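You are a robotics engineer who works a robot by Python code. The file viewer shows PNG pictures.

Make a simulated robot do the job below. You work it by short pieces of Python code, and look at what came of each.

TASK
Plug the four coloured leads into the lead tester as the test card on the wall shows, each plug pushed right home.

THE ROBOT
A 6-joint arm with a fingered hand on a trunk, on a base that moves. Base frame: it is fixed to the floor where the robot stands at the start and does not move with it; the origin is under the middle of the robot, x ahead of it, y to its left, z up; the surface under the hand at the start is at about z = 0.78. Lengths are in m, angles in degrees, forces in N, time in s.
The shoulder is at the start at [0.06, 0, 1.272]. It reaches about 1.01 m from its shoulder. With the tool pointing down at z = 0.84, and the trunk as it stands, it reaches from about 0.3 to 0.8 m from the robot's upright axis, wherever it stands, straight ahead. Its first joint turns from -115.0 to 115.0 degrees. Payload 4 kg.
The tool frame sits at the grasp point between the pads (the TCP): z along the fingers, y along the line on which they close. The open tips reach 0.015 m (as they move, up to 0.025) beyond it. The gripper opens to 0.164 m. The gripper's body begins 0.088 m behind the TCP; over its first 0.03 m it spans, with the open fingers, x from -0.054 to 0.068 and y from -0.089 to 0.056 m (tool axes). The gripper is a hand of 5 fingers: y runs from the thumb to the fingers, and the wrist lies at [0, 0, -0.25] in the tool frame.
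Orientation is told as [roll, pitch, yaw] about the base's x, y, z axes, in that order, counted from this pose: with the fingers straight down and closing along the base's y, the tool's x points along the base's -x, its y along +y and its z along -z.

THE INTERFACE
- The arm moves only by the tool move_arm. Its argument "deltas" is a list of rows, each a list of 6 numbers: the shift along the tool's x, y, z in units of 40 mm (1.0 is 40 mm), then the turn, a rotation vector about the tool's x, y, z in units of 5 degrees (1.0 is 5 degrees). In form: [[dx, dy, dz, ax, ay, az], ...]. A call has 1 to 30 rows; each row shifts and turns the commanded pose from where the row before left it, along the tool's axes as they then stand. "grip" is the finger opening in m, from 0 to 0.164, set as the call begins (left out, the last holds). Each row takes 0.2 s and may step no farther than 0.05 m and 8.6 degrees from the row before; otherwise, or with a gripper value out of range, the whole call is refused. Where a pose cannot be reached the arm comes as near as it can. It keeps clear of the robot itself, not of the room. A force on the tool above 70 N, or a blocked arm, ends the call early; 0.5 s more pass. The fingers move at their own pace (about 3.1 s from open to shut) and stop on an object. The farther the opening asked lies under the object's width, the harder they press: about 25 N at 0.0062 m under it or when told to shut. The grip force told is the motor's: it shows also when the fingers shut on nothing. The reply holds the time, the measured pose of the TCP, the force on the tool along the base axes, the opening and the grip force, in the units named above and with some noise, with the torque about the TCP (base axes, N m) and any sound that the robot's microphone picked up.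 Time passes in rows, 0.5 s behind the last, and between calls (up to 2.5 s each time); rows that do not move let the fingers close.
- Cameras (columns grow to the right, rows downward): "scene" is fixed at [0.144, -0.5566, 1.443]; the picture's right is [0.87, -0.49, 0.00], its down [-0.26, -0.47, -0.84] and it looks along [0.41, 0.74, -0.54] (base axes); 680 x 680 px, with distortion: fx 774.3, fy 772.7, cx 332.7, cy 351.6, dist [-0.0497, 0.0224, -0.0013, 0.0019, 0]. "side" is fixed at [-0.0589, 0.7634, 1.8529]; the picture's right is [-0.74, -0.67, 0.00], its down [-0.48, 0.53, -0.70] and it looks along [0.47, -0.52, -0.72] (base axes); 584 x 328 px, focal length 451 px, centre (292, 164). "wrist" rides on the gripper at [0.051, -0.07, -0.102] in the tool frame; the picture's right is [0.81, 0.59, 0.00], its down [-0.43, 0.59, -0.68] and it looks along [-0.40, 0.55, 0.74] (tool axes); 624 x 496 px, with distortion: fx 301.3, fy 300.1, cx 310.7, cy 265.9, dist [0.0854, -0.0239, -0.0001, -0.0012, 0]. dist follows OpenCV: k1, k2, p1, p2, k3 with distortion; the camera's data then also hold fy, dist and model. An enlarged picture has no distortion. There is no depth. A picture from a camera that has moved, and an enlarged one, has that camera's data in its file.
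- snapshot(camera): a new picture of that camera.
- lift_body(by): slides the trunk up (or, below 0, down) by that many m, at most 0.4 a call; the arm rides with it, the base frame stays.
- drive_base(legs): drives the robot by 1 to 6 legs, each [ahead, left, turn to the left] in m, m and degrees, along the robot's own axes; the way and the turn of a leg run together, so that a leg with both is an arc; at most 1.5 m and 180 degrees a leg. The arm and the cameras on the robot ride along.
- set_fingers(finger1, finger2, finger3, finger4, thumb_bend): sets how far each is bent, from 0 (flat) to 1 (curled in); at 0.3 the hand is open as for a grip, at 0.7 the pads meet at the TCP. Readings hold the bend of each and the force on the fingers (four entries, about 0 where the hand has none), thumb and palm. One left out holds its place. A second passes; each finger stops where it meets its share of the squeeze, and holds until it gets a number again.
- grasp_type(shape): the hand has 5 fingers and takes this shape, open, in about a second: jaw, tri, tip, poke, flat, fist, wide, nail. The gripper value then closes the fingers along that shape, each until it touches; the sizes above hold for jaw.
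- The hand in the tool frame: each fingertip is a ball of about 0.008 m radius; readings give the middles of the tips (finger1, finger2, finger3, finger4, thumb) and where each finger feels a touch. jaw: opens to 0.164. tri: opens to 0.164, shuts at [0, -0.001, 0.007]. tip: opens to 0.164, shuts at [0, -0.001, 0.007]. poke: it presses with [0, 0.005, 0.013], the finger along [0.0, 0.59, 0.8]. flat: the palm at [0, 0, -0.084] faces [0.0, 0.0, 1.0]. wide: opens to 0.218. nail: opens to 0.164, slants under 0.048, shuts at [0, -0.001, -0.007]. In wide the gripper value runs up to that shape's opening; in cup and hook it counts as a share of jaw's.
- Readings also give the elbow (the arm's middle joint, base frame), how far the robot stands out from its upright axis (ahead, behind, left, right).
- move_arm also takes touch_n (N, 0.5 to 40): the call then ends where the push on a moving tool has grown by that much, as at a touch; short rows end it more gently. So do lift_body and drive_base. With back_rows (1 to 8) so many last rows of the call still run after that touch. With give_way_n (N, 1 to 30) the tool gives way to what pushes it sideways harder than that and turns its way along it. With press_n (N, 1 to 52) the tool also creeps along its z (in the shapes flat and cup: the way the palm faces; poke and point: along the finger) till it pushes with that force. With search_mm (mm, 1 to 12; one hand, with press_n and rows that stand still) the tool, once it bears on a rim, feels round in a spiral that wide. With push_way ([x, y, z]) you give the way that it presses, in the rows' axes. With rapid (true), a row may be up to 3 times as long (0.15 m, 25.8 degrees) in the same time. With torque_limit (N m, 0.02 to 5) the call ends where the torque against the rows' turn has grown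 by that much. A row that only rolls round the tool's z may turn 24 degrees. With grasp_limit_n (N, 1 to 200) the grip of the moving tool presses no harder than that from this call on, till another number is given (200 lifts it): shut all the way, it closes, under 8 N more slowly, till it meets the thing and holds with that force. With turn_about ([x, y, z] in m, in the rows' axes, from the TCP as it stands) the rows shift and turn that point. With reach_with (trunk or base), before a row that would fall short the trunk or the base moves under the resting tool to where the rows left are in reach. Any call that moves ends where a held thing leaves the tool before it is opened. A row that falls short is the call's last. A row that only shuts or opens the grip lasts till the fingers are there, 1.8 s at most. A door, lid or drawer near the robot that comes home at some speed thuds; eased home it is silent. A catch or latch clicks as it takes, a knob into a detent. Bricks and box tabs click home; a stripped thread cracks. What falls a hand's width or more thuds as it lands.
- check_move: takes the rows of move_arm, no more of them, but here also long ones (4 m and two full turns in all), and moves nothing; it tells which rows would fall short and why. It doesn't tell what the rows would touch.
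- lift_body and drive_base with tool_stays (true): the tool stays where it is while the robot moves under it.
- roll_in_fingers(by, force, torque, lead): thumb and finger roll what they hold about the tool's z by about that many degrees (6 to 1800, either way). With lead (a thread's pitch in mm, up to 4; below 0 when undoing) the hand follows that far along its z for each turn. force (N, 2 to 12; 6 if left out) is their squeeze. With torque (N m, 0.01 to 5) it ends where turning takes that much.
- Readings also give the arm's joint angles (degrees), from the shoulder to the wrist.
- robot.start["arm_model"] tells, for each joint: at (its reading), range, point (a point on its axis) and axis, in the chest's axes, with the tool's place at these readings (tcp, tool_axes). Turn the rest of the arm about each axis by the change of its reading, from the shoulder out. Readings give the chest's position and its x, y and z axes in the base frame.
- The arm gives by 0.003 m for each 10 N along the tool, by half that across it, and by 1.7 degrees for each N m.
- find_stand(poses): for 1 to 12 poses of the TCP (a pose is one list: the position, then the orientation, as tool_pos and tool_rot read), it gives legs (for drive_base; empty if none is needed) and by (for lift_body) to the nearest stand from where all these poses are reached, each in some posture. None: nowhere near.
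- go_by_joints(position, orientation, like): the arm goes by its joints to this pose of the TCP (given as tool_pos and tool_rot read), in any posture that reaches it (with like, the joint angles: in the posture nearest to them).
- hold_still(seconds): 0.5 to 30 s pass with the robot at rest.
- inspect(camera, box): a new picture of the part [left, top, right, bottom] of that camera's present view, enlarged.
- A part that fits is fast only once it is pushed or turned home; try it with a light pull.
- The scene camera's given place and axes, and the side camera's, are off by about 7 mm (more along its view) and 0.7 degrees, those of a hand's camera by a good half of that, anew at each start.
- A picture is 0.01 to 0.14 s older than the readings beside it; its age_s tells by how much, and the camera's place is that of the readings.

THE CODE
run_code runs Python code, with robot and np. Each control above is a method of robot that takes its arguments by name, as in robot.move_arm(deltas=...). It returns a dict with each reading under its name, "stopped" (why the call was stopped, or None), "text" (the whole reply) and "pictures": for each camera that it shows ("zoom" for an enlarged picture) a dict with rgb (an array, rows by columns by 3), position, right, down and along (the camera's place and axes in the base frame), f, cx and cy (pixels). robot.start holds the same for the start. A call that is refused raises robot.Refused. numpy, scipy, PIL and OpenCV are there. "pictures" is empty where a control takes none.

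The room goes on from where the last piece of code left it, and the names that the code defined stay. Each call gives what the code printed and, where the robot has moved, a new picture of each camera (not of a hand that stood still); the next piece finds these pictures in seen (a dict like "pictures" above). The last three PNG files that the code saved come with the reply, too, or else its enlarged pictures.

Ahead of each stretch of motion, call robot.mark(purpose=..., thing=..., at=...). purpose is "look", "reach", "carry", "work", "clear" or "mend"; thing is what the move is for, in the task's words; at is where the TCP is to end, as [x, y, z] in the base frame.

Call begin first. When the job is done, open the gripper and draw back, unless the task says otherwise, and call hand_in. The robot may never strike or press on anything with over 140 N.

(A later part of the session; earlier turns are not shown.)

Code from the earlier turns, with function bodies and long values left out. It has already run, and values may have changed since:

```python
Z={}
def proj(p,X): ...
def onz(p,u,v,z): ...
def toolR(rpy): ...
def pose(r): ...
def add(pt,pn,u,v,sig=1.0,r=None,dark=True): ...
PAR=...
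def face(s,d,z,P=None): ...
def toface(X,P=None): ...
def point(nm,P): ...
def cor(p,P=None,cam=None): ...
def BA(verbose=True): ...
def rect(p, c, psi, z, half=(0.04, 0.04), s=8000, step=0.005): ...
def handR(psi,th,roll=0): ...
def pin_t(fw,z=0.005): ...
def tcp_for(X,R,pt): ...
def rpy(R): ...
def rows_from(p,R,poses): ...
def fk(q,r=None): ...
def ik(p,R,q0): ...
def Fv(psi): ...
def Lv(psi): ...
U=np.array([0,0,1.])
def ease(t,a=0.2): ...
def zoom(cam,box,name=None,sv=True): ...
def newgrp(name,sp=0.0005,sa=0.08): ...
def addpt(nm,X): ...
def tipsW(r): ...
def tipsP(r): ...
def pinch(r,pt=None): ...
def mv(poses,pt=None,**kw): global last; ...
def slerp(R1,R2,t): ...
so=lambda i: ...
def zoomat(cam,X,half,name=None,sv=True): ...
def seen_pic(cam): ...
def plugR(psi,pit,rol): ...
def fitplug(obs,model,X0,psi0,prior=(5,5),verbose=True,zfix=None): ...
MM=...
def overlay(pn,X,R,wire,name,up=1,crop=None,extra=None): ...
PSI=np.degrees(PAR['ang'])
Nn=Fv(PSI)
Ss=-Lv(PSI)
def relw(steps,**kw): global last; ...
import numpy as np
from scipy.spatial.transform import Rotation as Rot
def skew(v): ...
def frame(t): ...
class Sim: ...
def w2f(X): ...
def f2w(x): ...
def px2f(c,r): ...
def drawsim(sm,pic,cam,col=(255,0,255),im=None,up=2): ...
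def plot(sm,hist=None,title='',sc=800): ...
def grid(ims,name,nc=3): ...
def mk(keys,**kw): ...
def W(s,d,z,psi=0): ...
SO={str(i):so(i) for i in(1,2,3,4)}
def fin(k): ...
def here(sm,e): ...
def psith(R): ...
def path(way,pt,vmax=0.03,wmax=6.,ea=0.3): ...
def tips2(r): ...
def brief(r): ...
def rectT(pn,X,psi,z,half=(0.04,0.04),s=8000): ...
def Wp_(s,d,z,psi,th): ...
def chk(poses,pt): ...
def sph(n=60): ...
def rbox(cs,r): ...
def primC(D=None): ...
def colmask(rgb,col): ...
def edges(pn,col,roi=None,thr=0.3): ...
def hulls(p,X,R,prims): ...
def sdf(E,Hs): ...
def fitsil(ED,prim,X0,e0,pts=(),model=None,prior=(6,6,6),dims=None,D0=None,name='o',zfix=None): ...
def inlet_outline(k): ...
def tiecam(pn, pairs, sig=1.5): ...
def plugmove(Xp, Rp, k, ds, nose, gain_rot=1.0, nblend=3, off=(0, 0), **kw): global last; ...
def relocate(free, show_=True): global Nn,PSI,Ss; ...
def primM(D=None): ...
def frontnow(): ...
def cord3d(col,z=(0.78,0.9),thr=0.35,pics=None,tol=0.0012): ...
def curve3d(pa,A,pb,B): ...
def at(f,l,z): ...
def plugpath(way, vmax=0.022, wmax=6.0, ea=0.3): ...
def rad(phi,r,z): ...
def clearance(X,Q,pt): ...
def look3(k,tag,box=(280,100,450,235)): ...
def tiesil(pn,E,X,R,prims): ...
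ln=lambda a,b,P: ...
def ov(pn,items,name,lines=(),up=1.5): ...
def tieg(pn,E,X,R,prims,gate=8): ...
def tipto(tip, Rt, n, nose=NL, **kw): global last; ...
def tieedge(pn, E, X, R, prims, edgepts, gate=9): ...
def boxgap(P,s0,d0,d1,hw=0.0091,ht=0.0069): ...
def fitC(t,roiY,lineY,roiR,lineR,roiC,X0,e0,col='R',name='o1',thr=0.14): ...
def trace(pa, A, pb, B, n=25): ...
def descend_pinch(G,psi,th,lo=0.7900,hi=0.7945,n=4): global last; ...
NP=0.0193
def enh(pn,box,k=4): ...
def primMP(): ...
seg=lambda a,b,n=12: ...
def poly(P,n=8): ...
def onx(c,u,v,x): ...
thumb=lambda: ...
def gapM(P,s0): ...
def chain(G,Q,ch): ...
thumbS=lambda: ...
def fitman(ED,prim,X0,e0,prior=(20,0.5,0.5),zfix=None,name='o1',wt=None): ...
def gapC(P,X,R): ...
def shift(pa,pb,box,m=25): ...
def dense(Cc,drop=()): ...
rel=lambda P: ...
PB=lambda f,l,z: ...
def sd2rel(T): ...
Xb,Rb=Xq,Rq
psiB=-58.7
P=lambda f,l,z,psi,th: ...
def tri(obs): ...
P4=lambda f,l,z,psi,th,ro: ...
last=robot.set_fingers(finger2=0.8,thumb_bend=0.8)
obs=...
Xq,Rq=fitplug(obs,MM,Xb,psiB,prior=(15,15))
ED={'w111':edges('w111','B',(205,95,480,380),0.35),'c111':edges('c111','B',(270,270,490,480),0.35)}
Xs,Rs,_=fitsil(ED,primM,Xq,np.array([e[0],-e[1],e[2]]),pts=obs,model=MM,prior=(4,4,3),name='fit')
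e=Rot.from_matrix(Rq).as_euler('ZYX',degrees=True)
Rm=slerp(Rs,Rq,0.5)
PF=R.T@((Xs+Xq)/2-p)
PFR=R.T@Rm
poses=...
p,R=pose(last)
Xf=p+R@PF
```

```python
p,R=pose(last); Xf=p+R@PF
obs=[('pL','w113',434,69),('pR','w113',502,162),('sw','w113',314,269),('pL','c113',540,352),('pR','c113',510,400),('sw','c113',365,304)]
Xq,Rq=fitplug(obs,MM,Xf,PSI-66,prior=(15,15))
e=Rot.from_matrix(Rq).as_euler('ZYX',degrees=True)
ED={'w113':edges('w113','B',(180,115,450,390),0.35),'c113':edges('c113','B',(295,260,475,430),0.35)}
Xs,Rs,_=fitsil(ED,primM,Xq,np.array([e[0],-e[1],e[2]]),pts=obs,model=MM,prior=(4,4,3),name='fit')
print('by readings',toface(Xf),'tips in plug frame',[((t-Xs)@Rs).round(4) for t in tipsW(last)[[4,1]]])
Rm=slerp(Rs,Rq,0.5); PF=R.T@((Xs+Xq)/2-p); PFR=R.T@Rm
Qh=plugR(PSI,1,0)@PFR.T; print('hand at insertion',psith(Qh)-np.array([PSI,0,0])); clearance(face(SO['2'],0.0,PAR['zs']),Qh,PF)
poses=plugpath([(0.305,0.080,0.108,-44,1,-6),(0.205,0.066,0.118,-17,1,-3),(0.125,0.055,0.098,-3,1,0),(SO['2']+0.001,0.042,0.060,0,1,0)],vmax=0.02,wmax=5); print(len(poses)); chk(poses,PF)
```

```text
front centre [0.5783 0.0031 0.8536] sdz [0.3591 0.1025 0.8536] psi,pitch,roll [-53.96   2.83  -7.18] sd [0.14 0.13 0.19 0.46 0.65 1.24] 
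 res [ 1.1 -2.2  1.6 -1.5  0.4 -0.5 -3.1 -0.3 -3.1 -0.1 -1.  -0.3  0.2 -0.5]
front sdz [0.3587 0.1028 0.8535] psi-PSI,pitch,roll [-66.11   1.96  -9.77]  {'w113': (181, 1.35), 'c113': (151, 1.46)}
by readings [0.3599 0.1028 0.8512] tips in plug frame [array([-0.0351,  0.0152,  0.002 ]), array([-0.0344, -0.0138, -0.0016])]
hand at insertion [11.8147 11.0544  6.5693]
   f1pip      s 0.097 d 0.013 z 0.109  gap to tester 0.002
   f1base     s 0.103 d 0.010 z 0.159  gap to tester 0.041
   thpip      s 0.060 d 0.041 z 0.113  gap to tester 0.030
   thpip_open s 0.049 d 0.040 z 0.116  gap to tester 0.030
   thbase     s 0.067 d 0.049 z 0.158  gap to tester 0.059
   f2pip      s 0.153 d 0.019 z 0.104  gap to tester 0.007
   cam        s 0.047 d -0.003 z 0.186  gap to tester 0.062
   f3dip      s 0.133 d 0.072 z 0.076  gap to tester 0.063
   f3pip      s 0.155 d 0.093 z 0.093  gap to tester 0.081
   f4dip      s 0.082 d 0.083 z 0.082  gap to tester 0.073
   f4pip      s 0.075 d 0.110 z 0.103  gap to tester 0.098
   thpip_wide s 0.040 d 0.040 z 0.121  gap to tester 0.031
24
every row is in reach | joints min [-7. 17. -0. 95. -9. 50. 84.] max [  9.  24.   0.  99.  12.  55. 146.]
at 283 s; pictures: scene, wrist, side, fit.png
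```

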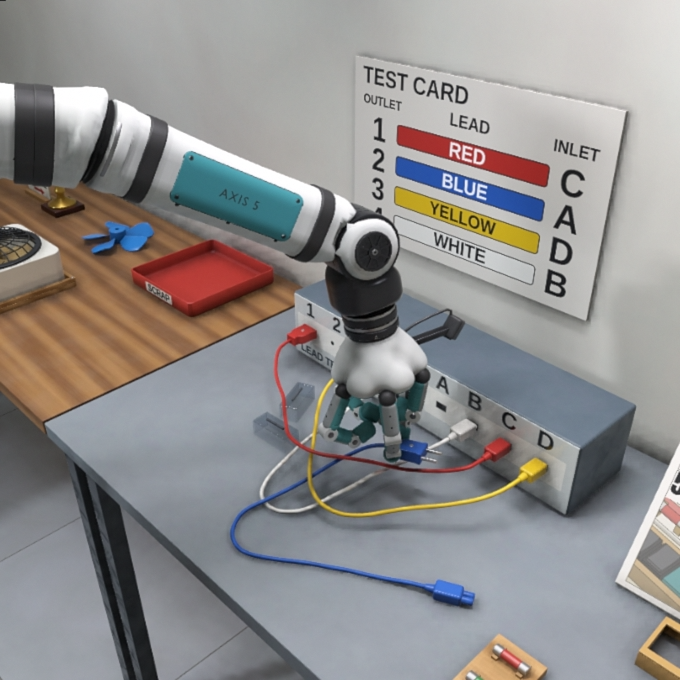

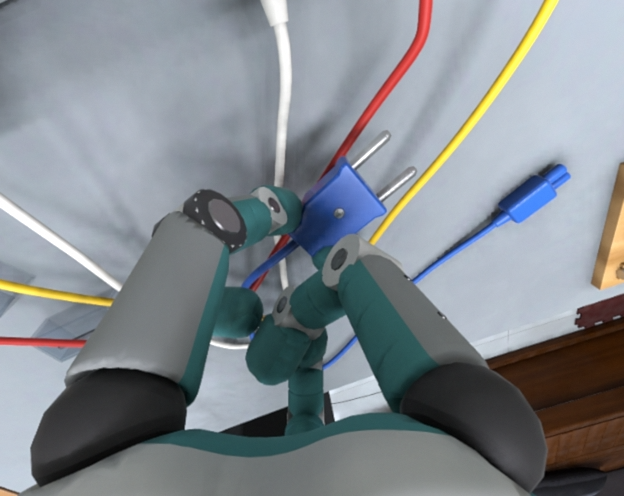

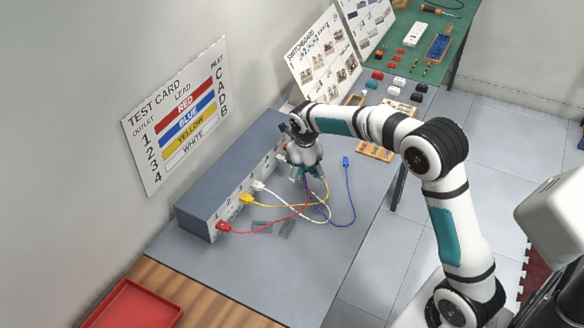

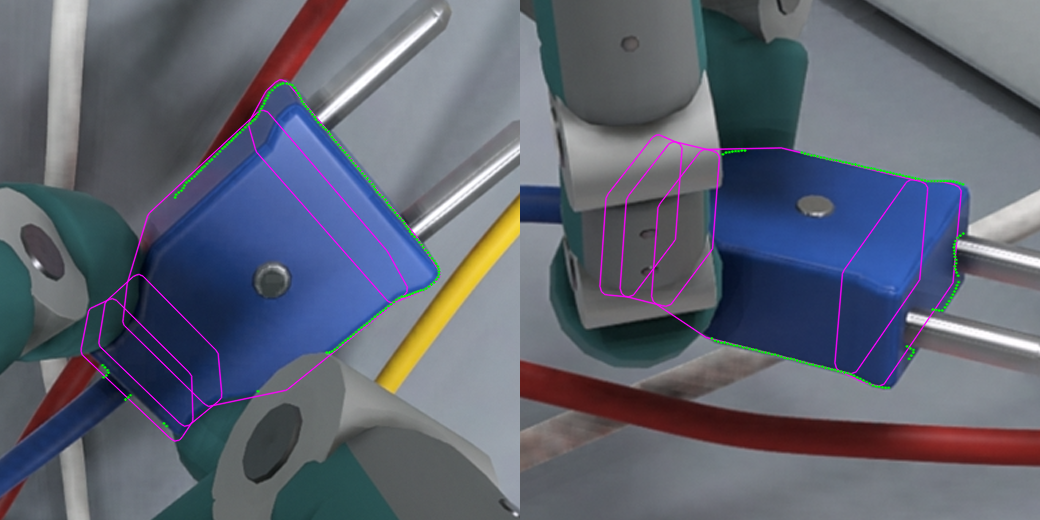

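```python
robot.mark(purpose='carry',thing="blue lead's mains plug to outlet 2",at=[float(v) for v in tcp_for(*poses[-1],PF)])
r=mv(poses,PF); brief(r)
p,R=pose(last); Xf=p+R@PF; print(toface(Xf))
zoomat('wrist',Xf+0.012*Nn,130,'w114'); zoomat('scene',Xf+0.01*Nn,50,'c114'); zoomat('side',Xf+0.01*Nn,30,'s114')
```

```text
stopped None | pinch [0.5815 0.2718 0.841 ] want [0.5807 0.2728 0.842 ] | psi,th,roll [24.19 10.95  6.23] | F [-0.8, -0.9, -0.4] None ff [0.0, 11.5, 0.0, 0.0, 10.8, 0.0] t 288.1
    ['touch: [-, [0.0036, 0.0069, 0.0068], -, -, [-0.0004, -0.0104, 0.0084]]', "joints allow a turn about the tool's z of: [90.0, -250.0]"]
stopped None | sdz [0.0978 0.0762 0.8423] | psi,th,roll [24.19 10.95  6.23] | F [-0.8, -0.9, -0.4] None M [-0.02, -0.01, 0.04] ff [0.0, 11.5, 0.0, 0.0, 10.8, 0.0] bend [1.0, 0.68, 0.75, 0.75, 0.7] t 288.1
    ['touch: [-, [0.0036, 0.0069, 0.0068], -, -, [-0.0004, -0.0104, 0.0084]]']
    thumb,f2 [ 0.0051 -0.0152  0.0077  0.0002  0.0136  0.0064] z [0.8422 0.8394]
[0.0974 0.0414 0.841 ]
at 288 s; pictures: scene, wrist, side, w114.png, c114.png, s114.png
```

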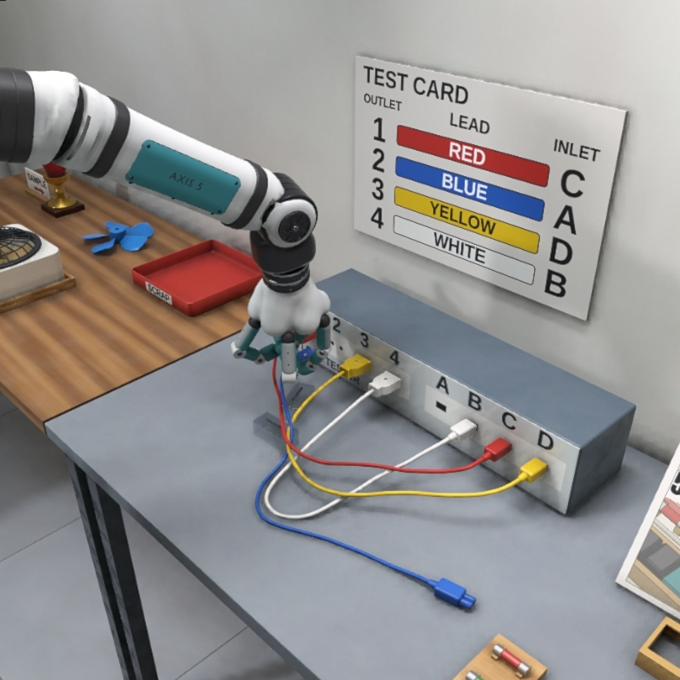

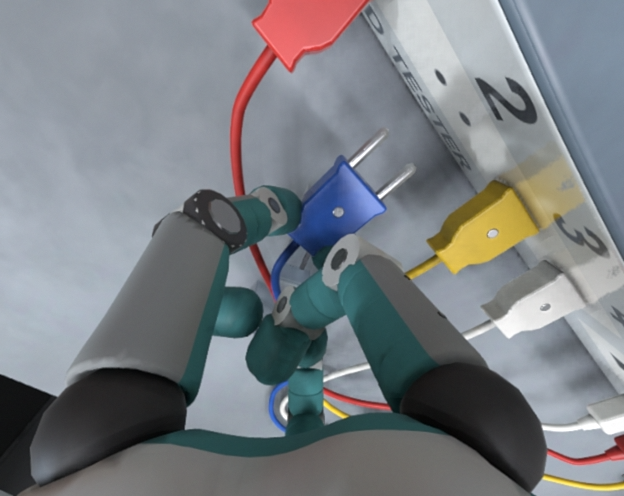

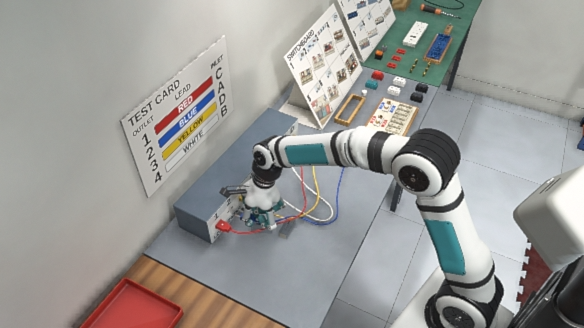

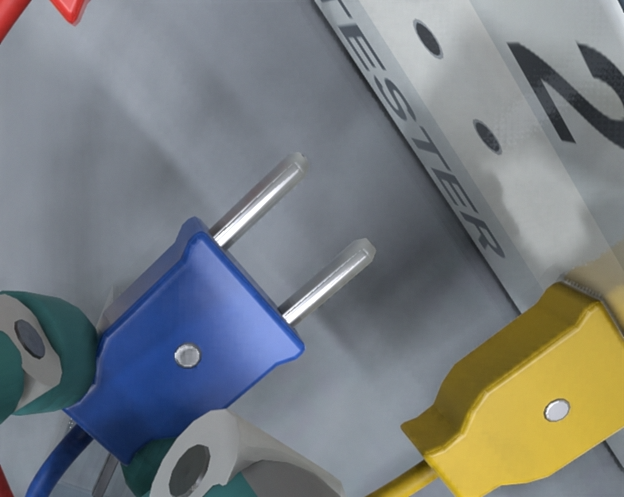

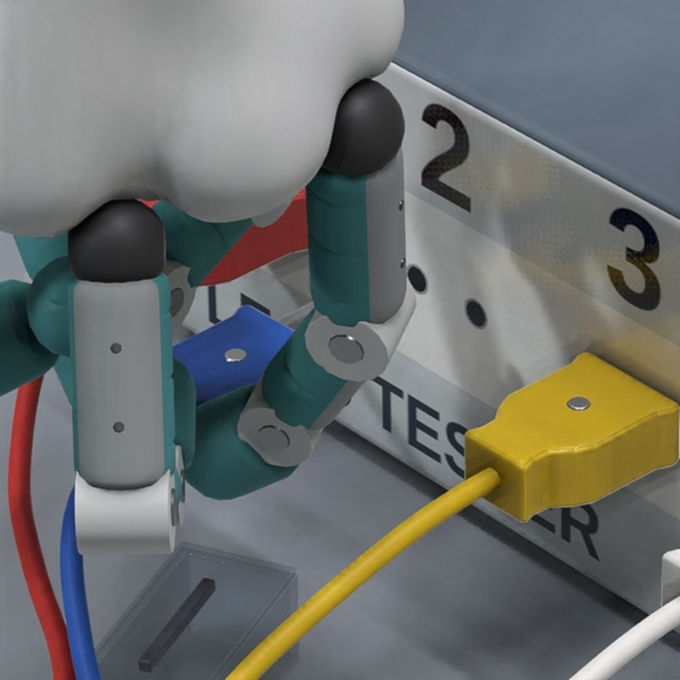

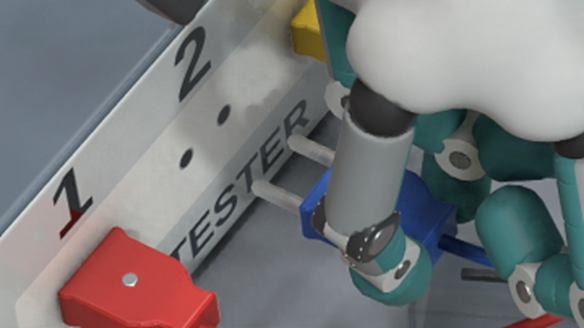

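```python
H2,H3=point('h2',PAR),point('h3',PAR); print(toface(H2),toface(H3))
for pn,ob in (('c114',[(417,279),(476,313)]),('s114',[(187,158),(224,114)]),('w114',[(428,39),(487,137)])):
    print(pn,(np.array(ob)-proj(cor(Z[pn]),[H2,H3])).round(1))
```

```text
[ 0.0858 -0.      0.8369] [0.1047 0.     0.8369]
c114 [[ 1.1  0.4]
 [ 1.1 -0.1]]
s114 [[ 1.6  0.2]
 [ 1.1 -0.2]]
w114 [[ 6.6 -9.7]
 [ 5.8 -8.9]]
at 288 s; pictures: none, as the robot has not moved
```

```python
tiecam('w114',[(H2,(428,39)),(H3,(487,137))])
obs=[('pL','w114',295,165),('pR','w114',362,251),('sw','w114',187,355),('sw','c114',235,355),('pL','s114',262,188,2),('pR','s114',297,144,2)]
Xq,Rq=fitplug(obs,MM,Xf,PSI,prior=(10,10))
e=Rot.from_matrix(Rq).as_euler('ZYX',degrees=True)
ED={'w114':edges('w114','B',(60,205,315,470),0.35),'c114':edges('c114','B',(170,295,300,410),0.35),'s114':edges('s114','B',(290,160,465,275),0.35)}
Xs,Rs,_=fitsil(ED,primM,Xq,np.array([e[0],-e[1],e[2]]),pts=obs,model=MM,prior=(4,4,3),name='fit')
print('by readings',toface(Xf))
for nm,X,R_ in (('pts',Xq,Rq),('sil',Xs,Rs)): print(nm,[toface(X+R_@[NP,sy*0.0095,0]) for sy in (1,-1)])
```

```text
tie w114 [-0.53  0.86  0.61] [ 0.09  0.05 -0.  ] res [-0.6  0.1  0.3  0.4]
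front centre [0.5793 0.2732 0.8396] sdz [0.0955 0.0432 0.8396] psi,pitch,roll [13.23  0.1  -1.17] sd [0.14 0.23 0.37 0.6  1.06 2.12] 
 res [-0.4  0.8 -0.9  0.7 -0.1 -0.6  1.1 -0.  -1.9 -0.  -1.2 -0.8  0.  -0.1]
front sdz [0.0954 0.0434 0.8405] psi-PSI,pitch,roll [ 1.42 -0.05 -4.11]  {'w114': (158, 1.31), 'c114': (57, 0.9), 's114': (65, 0.92)}
by readings [0.0974 0.0414 0.841 ]
pts [array([0.0858, 0.0241, 0.8394]), array([0.1048, 0.0238, 0.8398])]
sil [array([0.0854, 0.0243, 0.8398]), array([0.1044, 0.0238, 0.8411])]
at 288 s; pictures: fit.png
```

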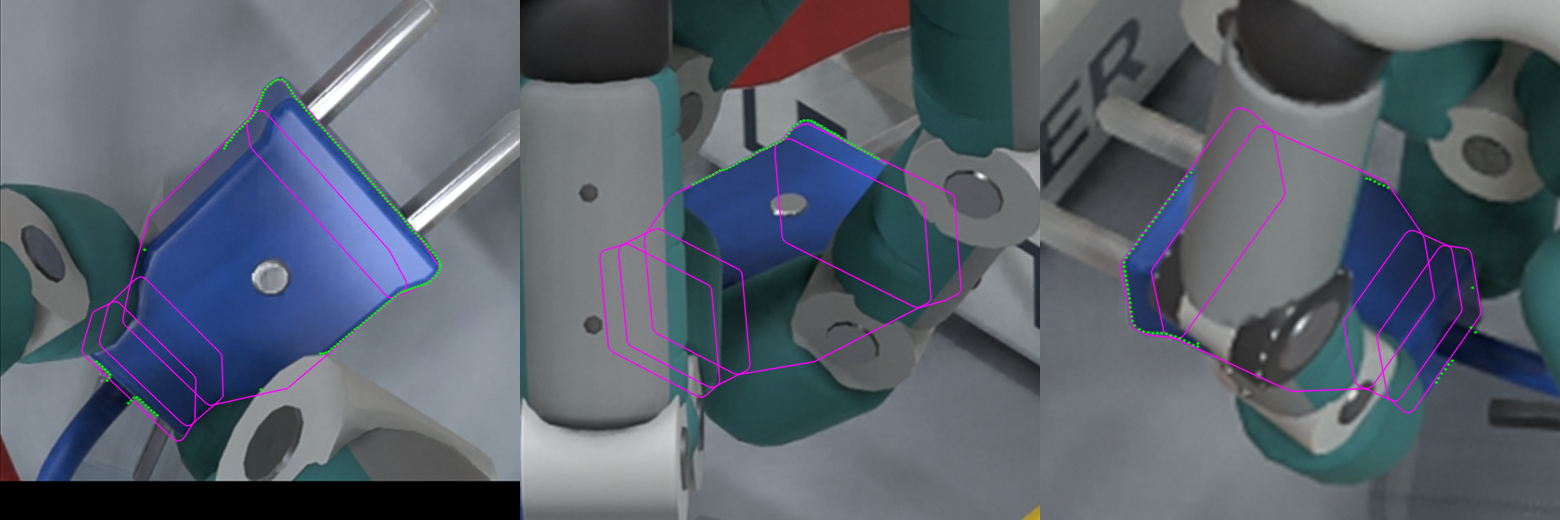

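```python
p,R=pose(last); Rm=slerp(Rq,Rs,0.3); PF=R.T@((0.6*Xq+0.4*Xs)-p); PFR=R.T@Rm
robot.mark(purpose='carry',thing="blue lead's mains plug to outlet 2",at=[float(v) for v in tcp_for(face(SO['2'],0.0238,PAR['zs']),plugR(PSI,1,0)@PFR.T,PF)])
r=tipto(face(SO['2'],0.0045,PAR['zs']),plugR(PSI,1,0),7,nose=NP)
p,R=pose(last); Xf=p+R@PF
zoomat('wrist',Xf+0.008*Nn,100,'w115'); zoomat('scene',Xf+0.008*Nn,38,'c115'); zoomat('side',Xf+0.012*Nn,16,'s115')
```

```text
stopped None | sdz [0.0964 0.0567 0.8399] | psi,th,roll [23.68 12.25  8.08] | F [0.1, -1.5, -0.1] None M [0.01, 0.0, 0.0] ff [0.0, 11.7, 0.1, 0.0, 10.6, 0.0] bend [1.0, 0.68, 0.75, 0.75, 0.7] t 290.1
    ['touch: [-, [0.004, 0.0063, 0.0071], -, -, [0.0004, -0.0105, 0.0077]]']
    thumb,f2 [ 0.0051 -0.0152  0.0077  0.0002  0.0136  0.0064] z [0.8404 0.8365]
    tip by readings [0.0943 0.0044 0.8385] yaw,pit,rol [0.3 1.  0. ]
at 290 s; pictures: scene, wrist, side, w115.png, c115.png, s115.png
```

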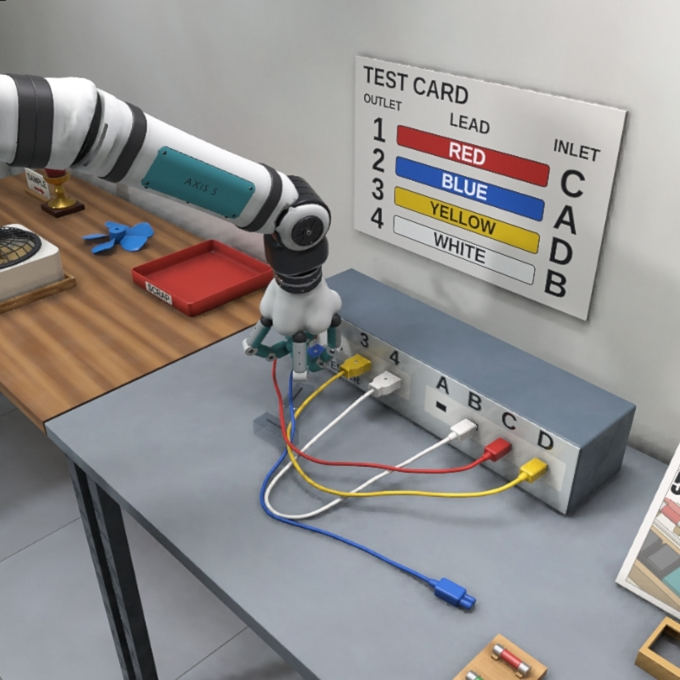

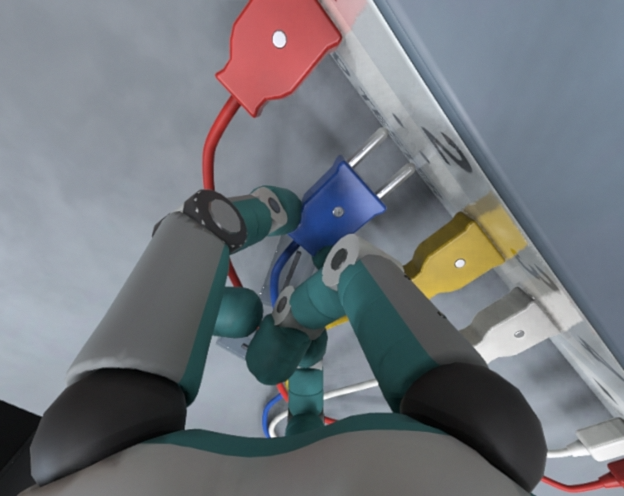

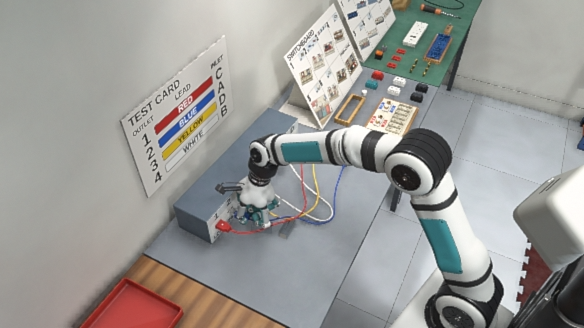

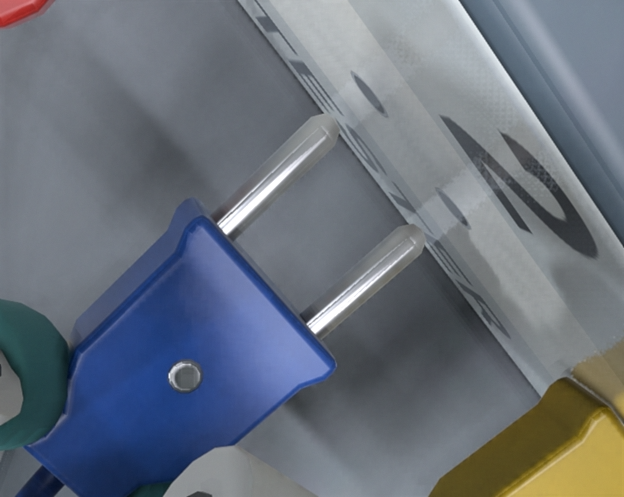

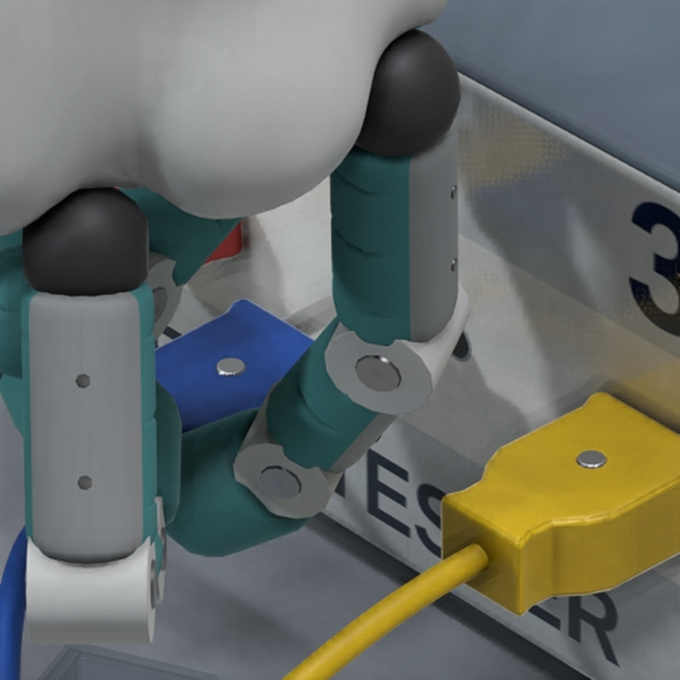

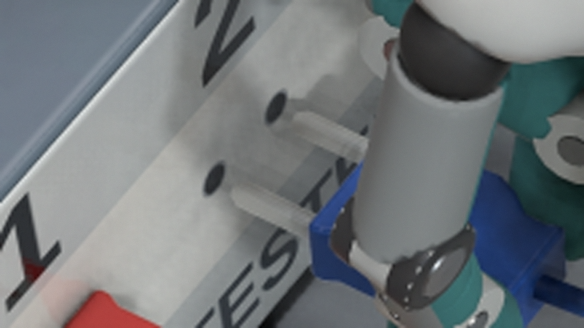

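```python
tiecam('w115',[(H2,(369,95)),(H3,(452,208))])
print('side hole offsets',(np.array([(214,179),(276,107)])-proj(cor(Z['s115']),[H2,H3])).round(1))
tiecam('s115',[(H2,(214,179)),(H3,(276,107))],sig=1.0)
obs=[('pL','w115',324,129),('pR','w115',410,238),('sw','w115',184,375),('sw','c115',230,366),('pL','s115',243,197,3),('pR','s115',304,125,3)]
Xq,Rq=fitplug(obs,MM,Xf,PSI,prior=(10,10))
e=Rot.from_matrix(Rq).as_euler('ZYX',degrees=True)
ED={'w115':edges('w115','B',(215,190,345,450),0.35),'c115':edges('c115','B',(150,290,320,430),0.35),'s115':edges('s115','B',(300,150,584,328),0.35)}
Xs,Rs,_=fitsil(ED,primM,Xq,np.array([e[0],-e[1],e[2]]),pts=obs,model=MM,prior=(4,4,3),name='fit')
print('by readings',toface(Xf))
for nm,X,R_ in (('pts',Xq,Rq),('sil',Xs,Rs)): print(nm,[toface(X+R_@[NP,sy*0.0095,0]) for sy in (1,-1)])
L=[[H,H-0.03*Nn] for H in (H2,H3)]
ov('s115',[(Xq,Rq,primMP())],'o1',lines=L); ov('w115',[(Xq,Rq,primMP())],'o2',lines=L)
```

```text
tie w115 [0.06 0.67 0.06] [ 0.06 -0.01 -0.02] res [-0.4 -0.3  0.4  0.7]
side hole offsets [[1.3 1.1]
 [1.7 0.8]]
tie s115 [-0.01 -0.01  0.01] [-0.01  0.01  0.  ] res [ 0.2 -0.1 -0.2  0.1]
front centre [0.5981 0.2785 0.8373] sdz [0.0944 0.0238 0.8373] psi,pitch,roll [13.29  2.64  1.95] sd [0.11 0.18 0.31 0.47 0.91 1.79] 
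 res [-1.   0.4 -0.7  0.6  0.6 -1.1  0.5 -0.  -0.6 -1.3 -0.7 -0.9  0.3  0.2]
front sdz [0.0948 0.0242 0.837 ] psi-PSI,pitch,roll [ 0.58 -0.48  1.71]  {'w115': (127, 1.01), 'c115': (76, 1.03), 's115': (117, 1.29)}
by readings [0.0944 0.0237 0.8382]
pts [array([0.0846, 0.0047, 0.8385]), array([0.1036, 0.0044, 0.8379])]
sil [array([0.0851, 0.005 , 0.8371]), array([0.1041, 0.0048, 0.8366])]
at 290 s; pictures: fit.png, o1.png, o2.png
```

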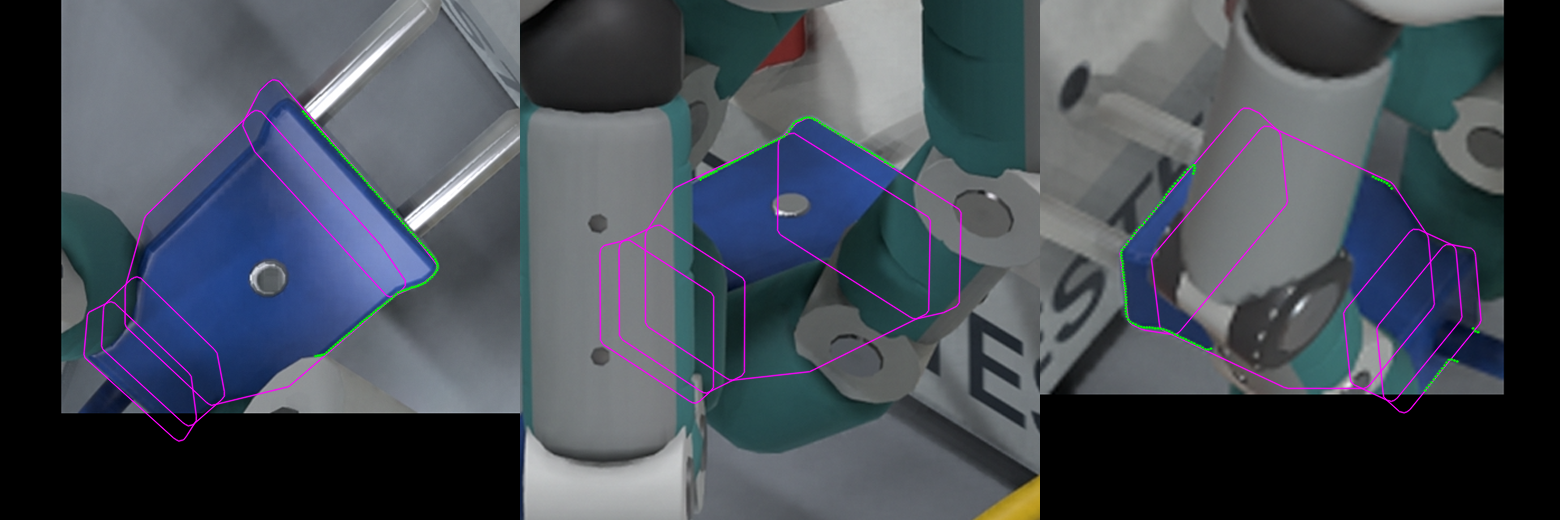

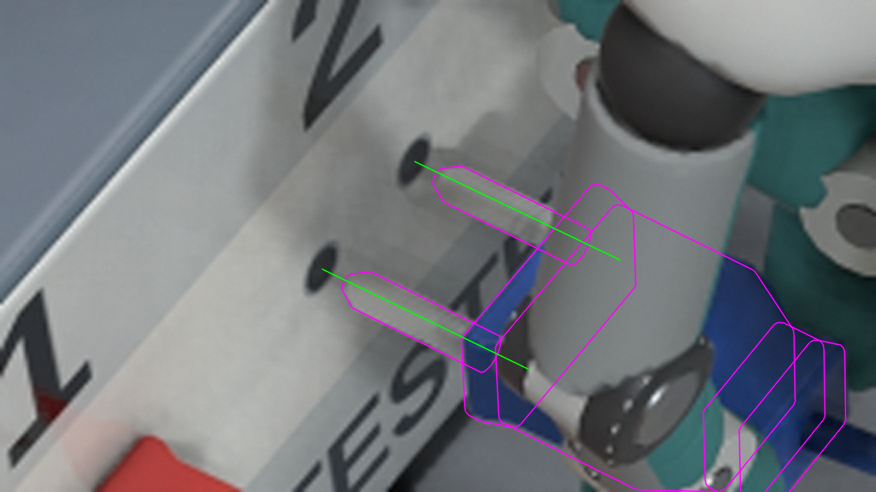

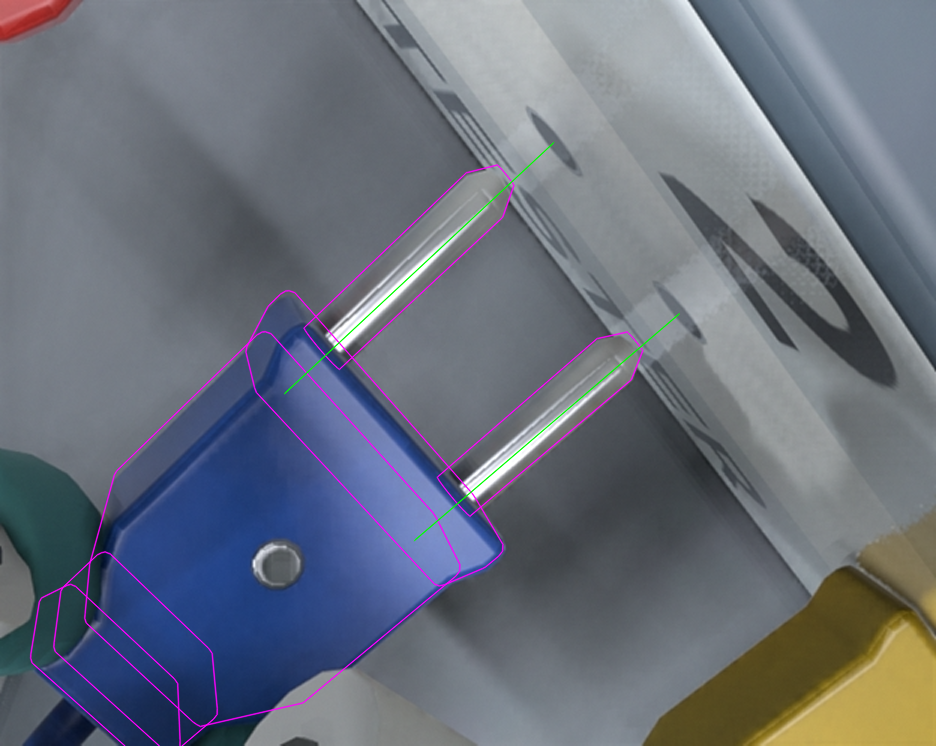

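```python
p,R=pose(last); PF=R.T@((0.5*Xq+0.5*Xs)-p); PFR=R.T@slerp(Rq,Rs,0.5); pt=PF+PFR@[NP,0,0]; t0=p+R@pt
dR=lambda t:Rot.from_rotvec(Nn*np.radians(-1.2*t)).as_matrix()
ds=np.cumsum([0.0012,0.0013,0.0015,0.0015,0.0015]+[0.002]*6)
poses=[(t0+d*Nn+min(1,(i+1)/2)*(0.0009*Ss-0.0005*U),dR(min(1,(i+1)/2))@R) for i,d in enumerate(ds)]
robot.mark(purpose='work',thing="push blue lead's mains plug into outlet 2",at=[float(v) for v in tcp_for(face(SO['2'],0.0,PAR['zs']),R,PF)])
r=mv(poses,pt,touch_n=7); brief(r); print('front',frontnow())
p,R=pose(last); Xf=p+R@PF
zoomat('wrist',Xf,100,'w116'); zoomat('side',Xf+0.002*Nn,20,'s116')
```

```text
stopped None | pinch [0.6334 0.2865 0.8355] want [0.6355 0.2859 0.837 ] | psi,th,roll [23.9  12.01  7.12] | F [-4.8, -1.2, 0.7] None ff [0.0, 11.7, 0.0, 0.1, 11.2, 0.0] t 292.8
    ['touch: [-, [0.0031, 0.0072, 0.0079], -, -, [0.0017, -0.0114, 0.0073]]', "joints allow a turn about the tool's z of: [80.0, -250.0]"]
stopped None | sdz [0.0965 0.0396 0.838 ] | psi,th,roll [23.9  12.01  7.12] | F [-4.8, -1.2, 0.7] None M [0.0, 0.02, 0.02] ff [0.0, 11.7, 0.0, 0.1, 11.2, 0.0] bend [1.0, 0.69, 0.75, 0.75, 0.7] t 292.8
    ['touch: [-, [0.0031, 0.0072, 0.0079], -, -, [0.0017, -0.0114, 0.0073]]']
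    thumb,f2 [ 0.0051 -0.0152  0.0077 -0.0008  0.0138  0.0054] z [0.8382 0.8356]
front [0.0946 0.0069 0.8352]
at 293 s; pictures: scene, wrist, side, w116.png, s116.png
```

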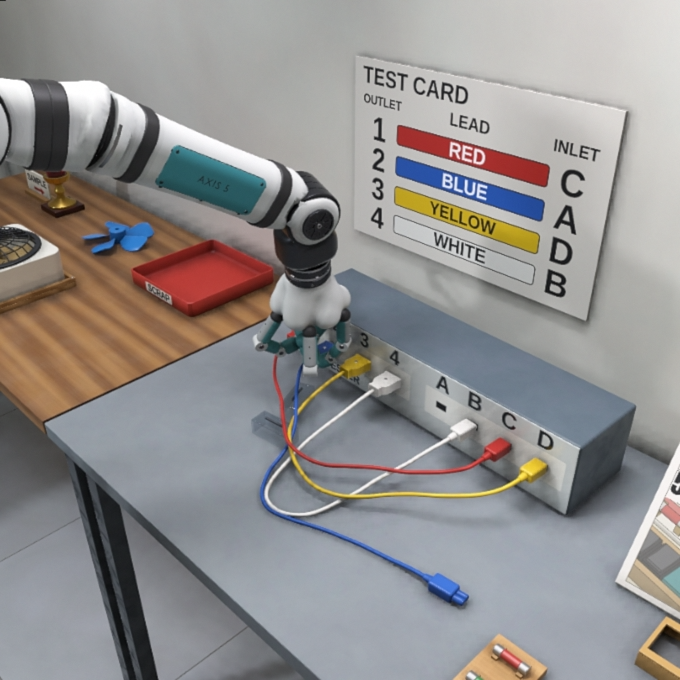

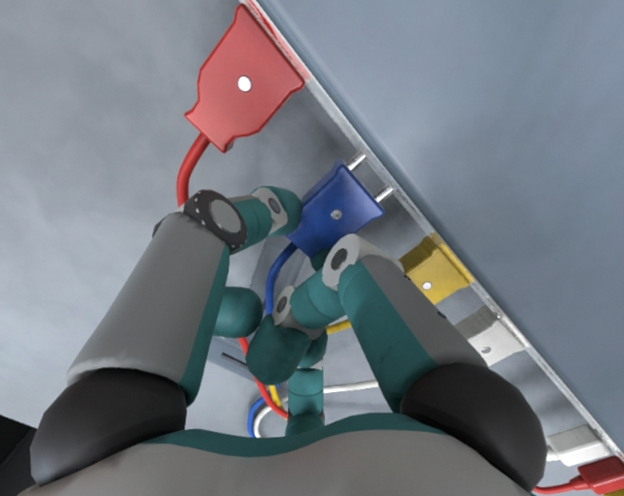

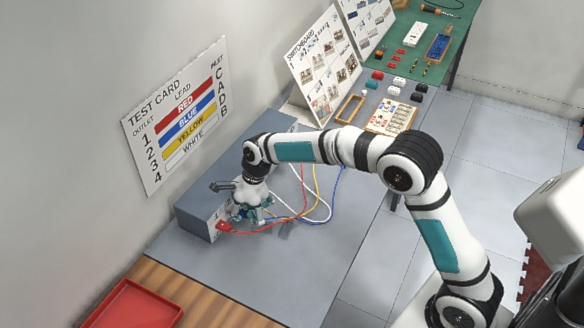

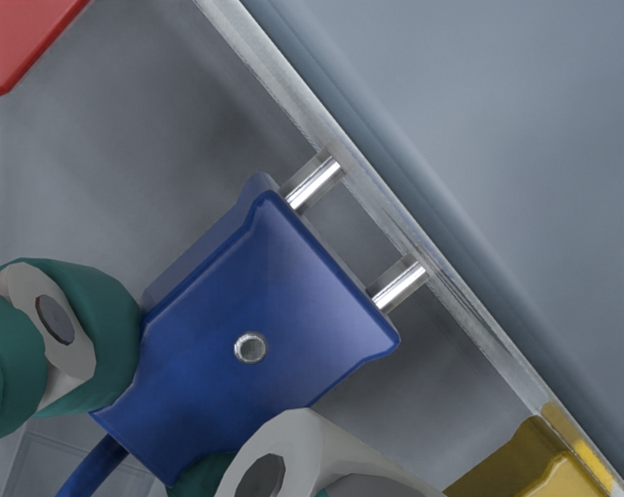

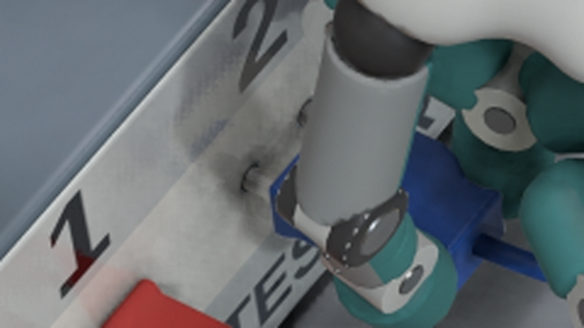

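```python
p,R=pose(last); pm=np.mean(np.array(last['fingertips'])[[1,4]],0); t0=p+R@pm
dR=lambda a:Rot.from_rotvec(Ss*np.radians(a)).as_matrix()
print(psith(dR(2)@R))
poses=[(t0+0.0026*(i+1)*Nn,dR(min(2,0.7*(i+1)))@R) for i in range(5)]
r=mv(poses,pm,touch_n=22); brief(r); print('front',frontnow())
p,R=pose(last); Xf=p+R@PF
zoomat('wrist',Xf,100,'w117'); zoomat('side',Xf+0.002*Nn,20,'s117'); zoomat('scene',Xf-0.01*Nn,38,'c117')
```

```text
(np.float64(24.13332011370768), np.float64(13.987653524239933), np.float64(6.71465442617745))
stopped None | pinch [0.5907 0.2754 0.8364] want [0.5949 0.2764 0.8369] | psi,th,roll [24.29 13.47  6.7 ] | F [-15.5, -1.0, 3.3] None ff [0.0, 11.7, 0.0, 0.0, 17.6, 0.1] t 294.3
    ['touch: [-, [0.0009, 0.0084, 0.0082], -, -, [0.0021, -0.0111, 0.0082]]', "joints allow a turn about the tool's z of: [90.0, -250.0]", 'heard: snap']
stopped None | sdz [0.0965 0.031  0.8375] | psi,th,roll [24.29 13.47  6.7 ] | F [-15.5, -1.0, 3.3] None M [-0.01, 0.09, 0.17] ff [0.0, 11.7, 0.0, 0.0, 17.6, 0.1] bend [1.0, 0.7, 0.75, 0.75, 0.7] t 294.3
    ['touch: [-, [0.0009, 0.0084, 0.0082], -, -, [0.0021, -0.0111, 0.0082]]', 'heard: snap']
    thumb,f2 [ 0.0051 -0.0152  0.0077 -0.0029  0.0127  0.0039] z [0.8376 0.8362]
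front [ 0.0945 -0.0018  0.8355]
at 294 s; pictures: scene, wrist, side, w117.png, s117.png, c117.png
```

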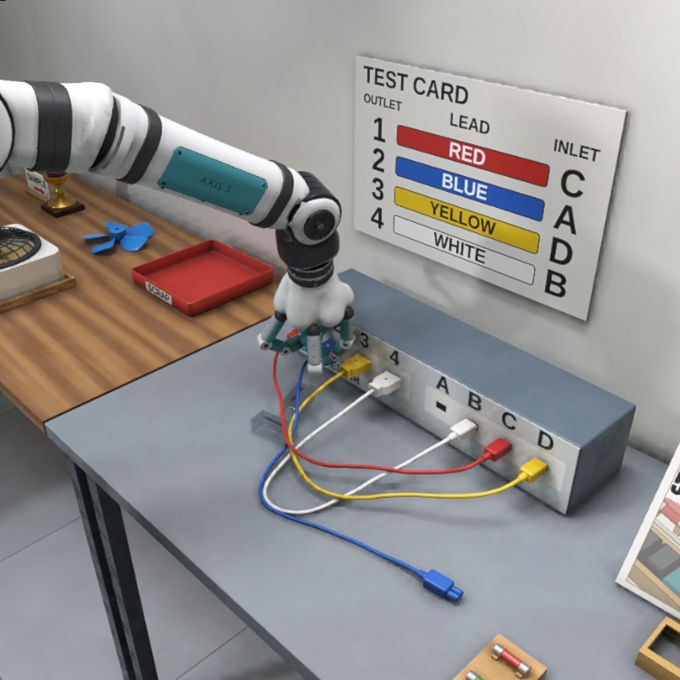

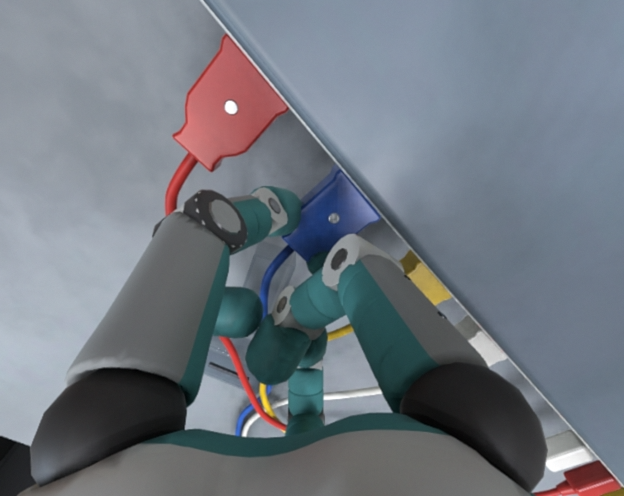

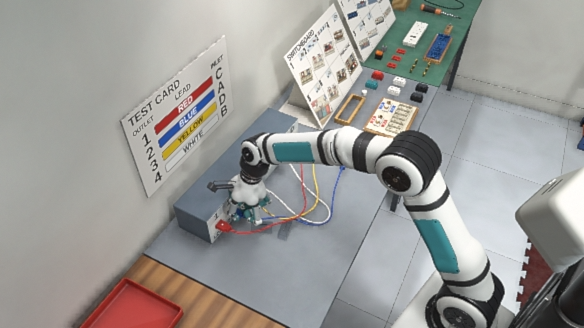

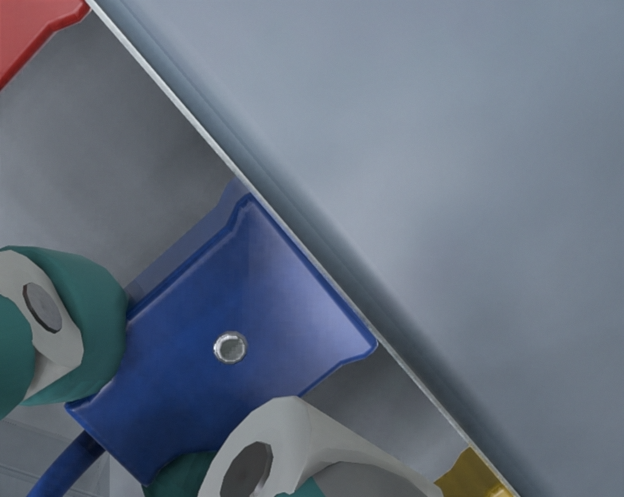

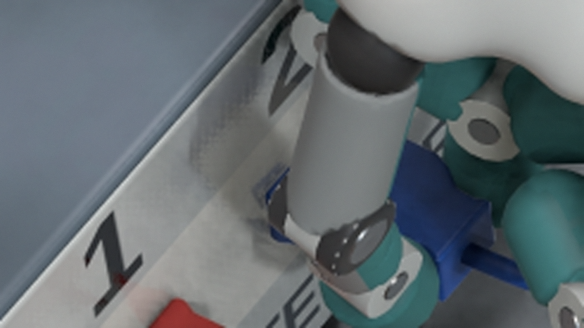

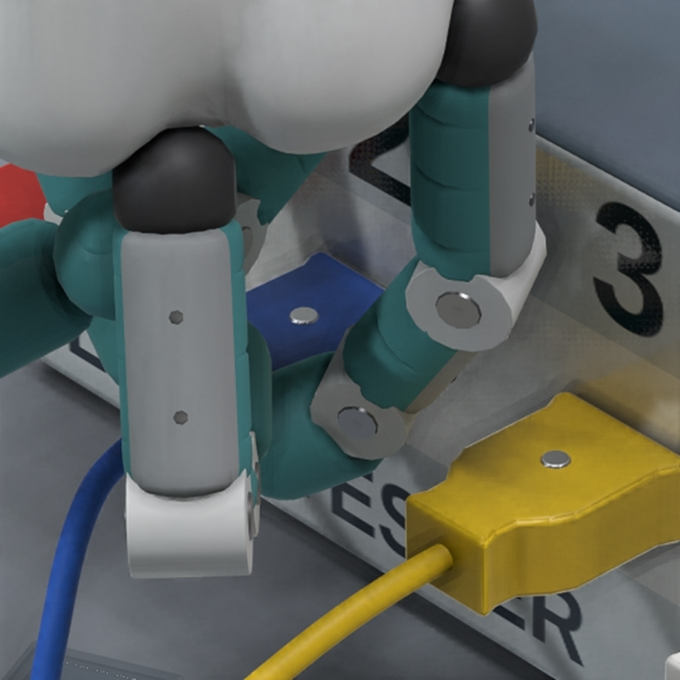

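```python
c=cor(Z['c117']); a=toface(onz(c,304,315,PAR['zs']+0.0079)); b=toface(onz(c,556,459,PAR['zs']+0.0079)); print('screws blue, yellow',a,b)
if abs(a[1]-b[1])<0.0008:
    robot.mark(purpose='work',thing="light pull on blue lead's mains plug",at=[float(v) for v in pose(last)[0]-0.008*Nn])
    r=relw([-0.003*Nn,-0.003*Nn,-0.002*Nn,-0.0012*Nn,0*Nn,0*Nn]); print(frontnow())
    zoomat('scene',Xf-0.01*Nn,38,'c118'); print(shift('c117','c118',(284,298,324,332)),shift('c117','c118',(536,442,576,476)))
```

```text
screws blue, yellow [0.0956 0.0169 0.8448] [0.154  0.016  0.8448]
at 294 s; pictures: none, as the robot has not moved
```

```python
c=cor(Z['c117'])
print('corners',toface(onz(c,322,253,PAR['zs']+0.0073)),toface(onz(c,568,392,PAR['zs']+0.0073)))
Xh=face(SO['2'],0,PAR['zs']); Xy=face(SO['3'],0,PAR['zs'])
ov('c117',[(Xh,plugR(PSI,0,0),primM()),(Xy,plugR(PSI,0,0),primM())],'o1'); ov('s117',[(Xh,plugR(PSI,0,0),primM())],'o2')
ED={'c117':edges('c117','B',(235,245,400,380),0.35),'s117':edges('s117','B',(260,130,520,310),0.35)}
Xs,Rs,_=fitsil(ED,primM,Xh,np.array([PSI,0,0]),pts=[('sw','c117',304,315,1.)],model=MM,prior=(1.5,1.5,1.5),name='fit')
```

```text
corners [0.0826 0.0014 0.8442] [0.1405 0.0006 0.8442]
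front sdz [0.0955 0.0004 0.8367] psi-PSI,pitch,roll [-2.85  2.37 -0.54]  {'c117': (65, 0.44), 's117': (88, 1.38)}
at 294 s; pictures: o1.png, o2.png, fit.png
```

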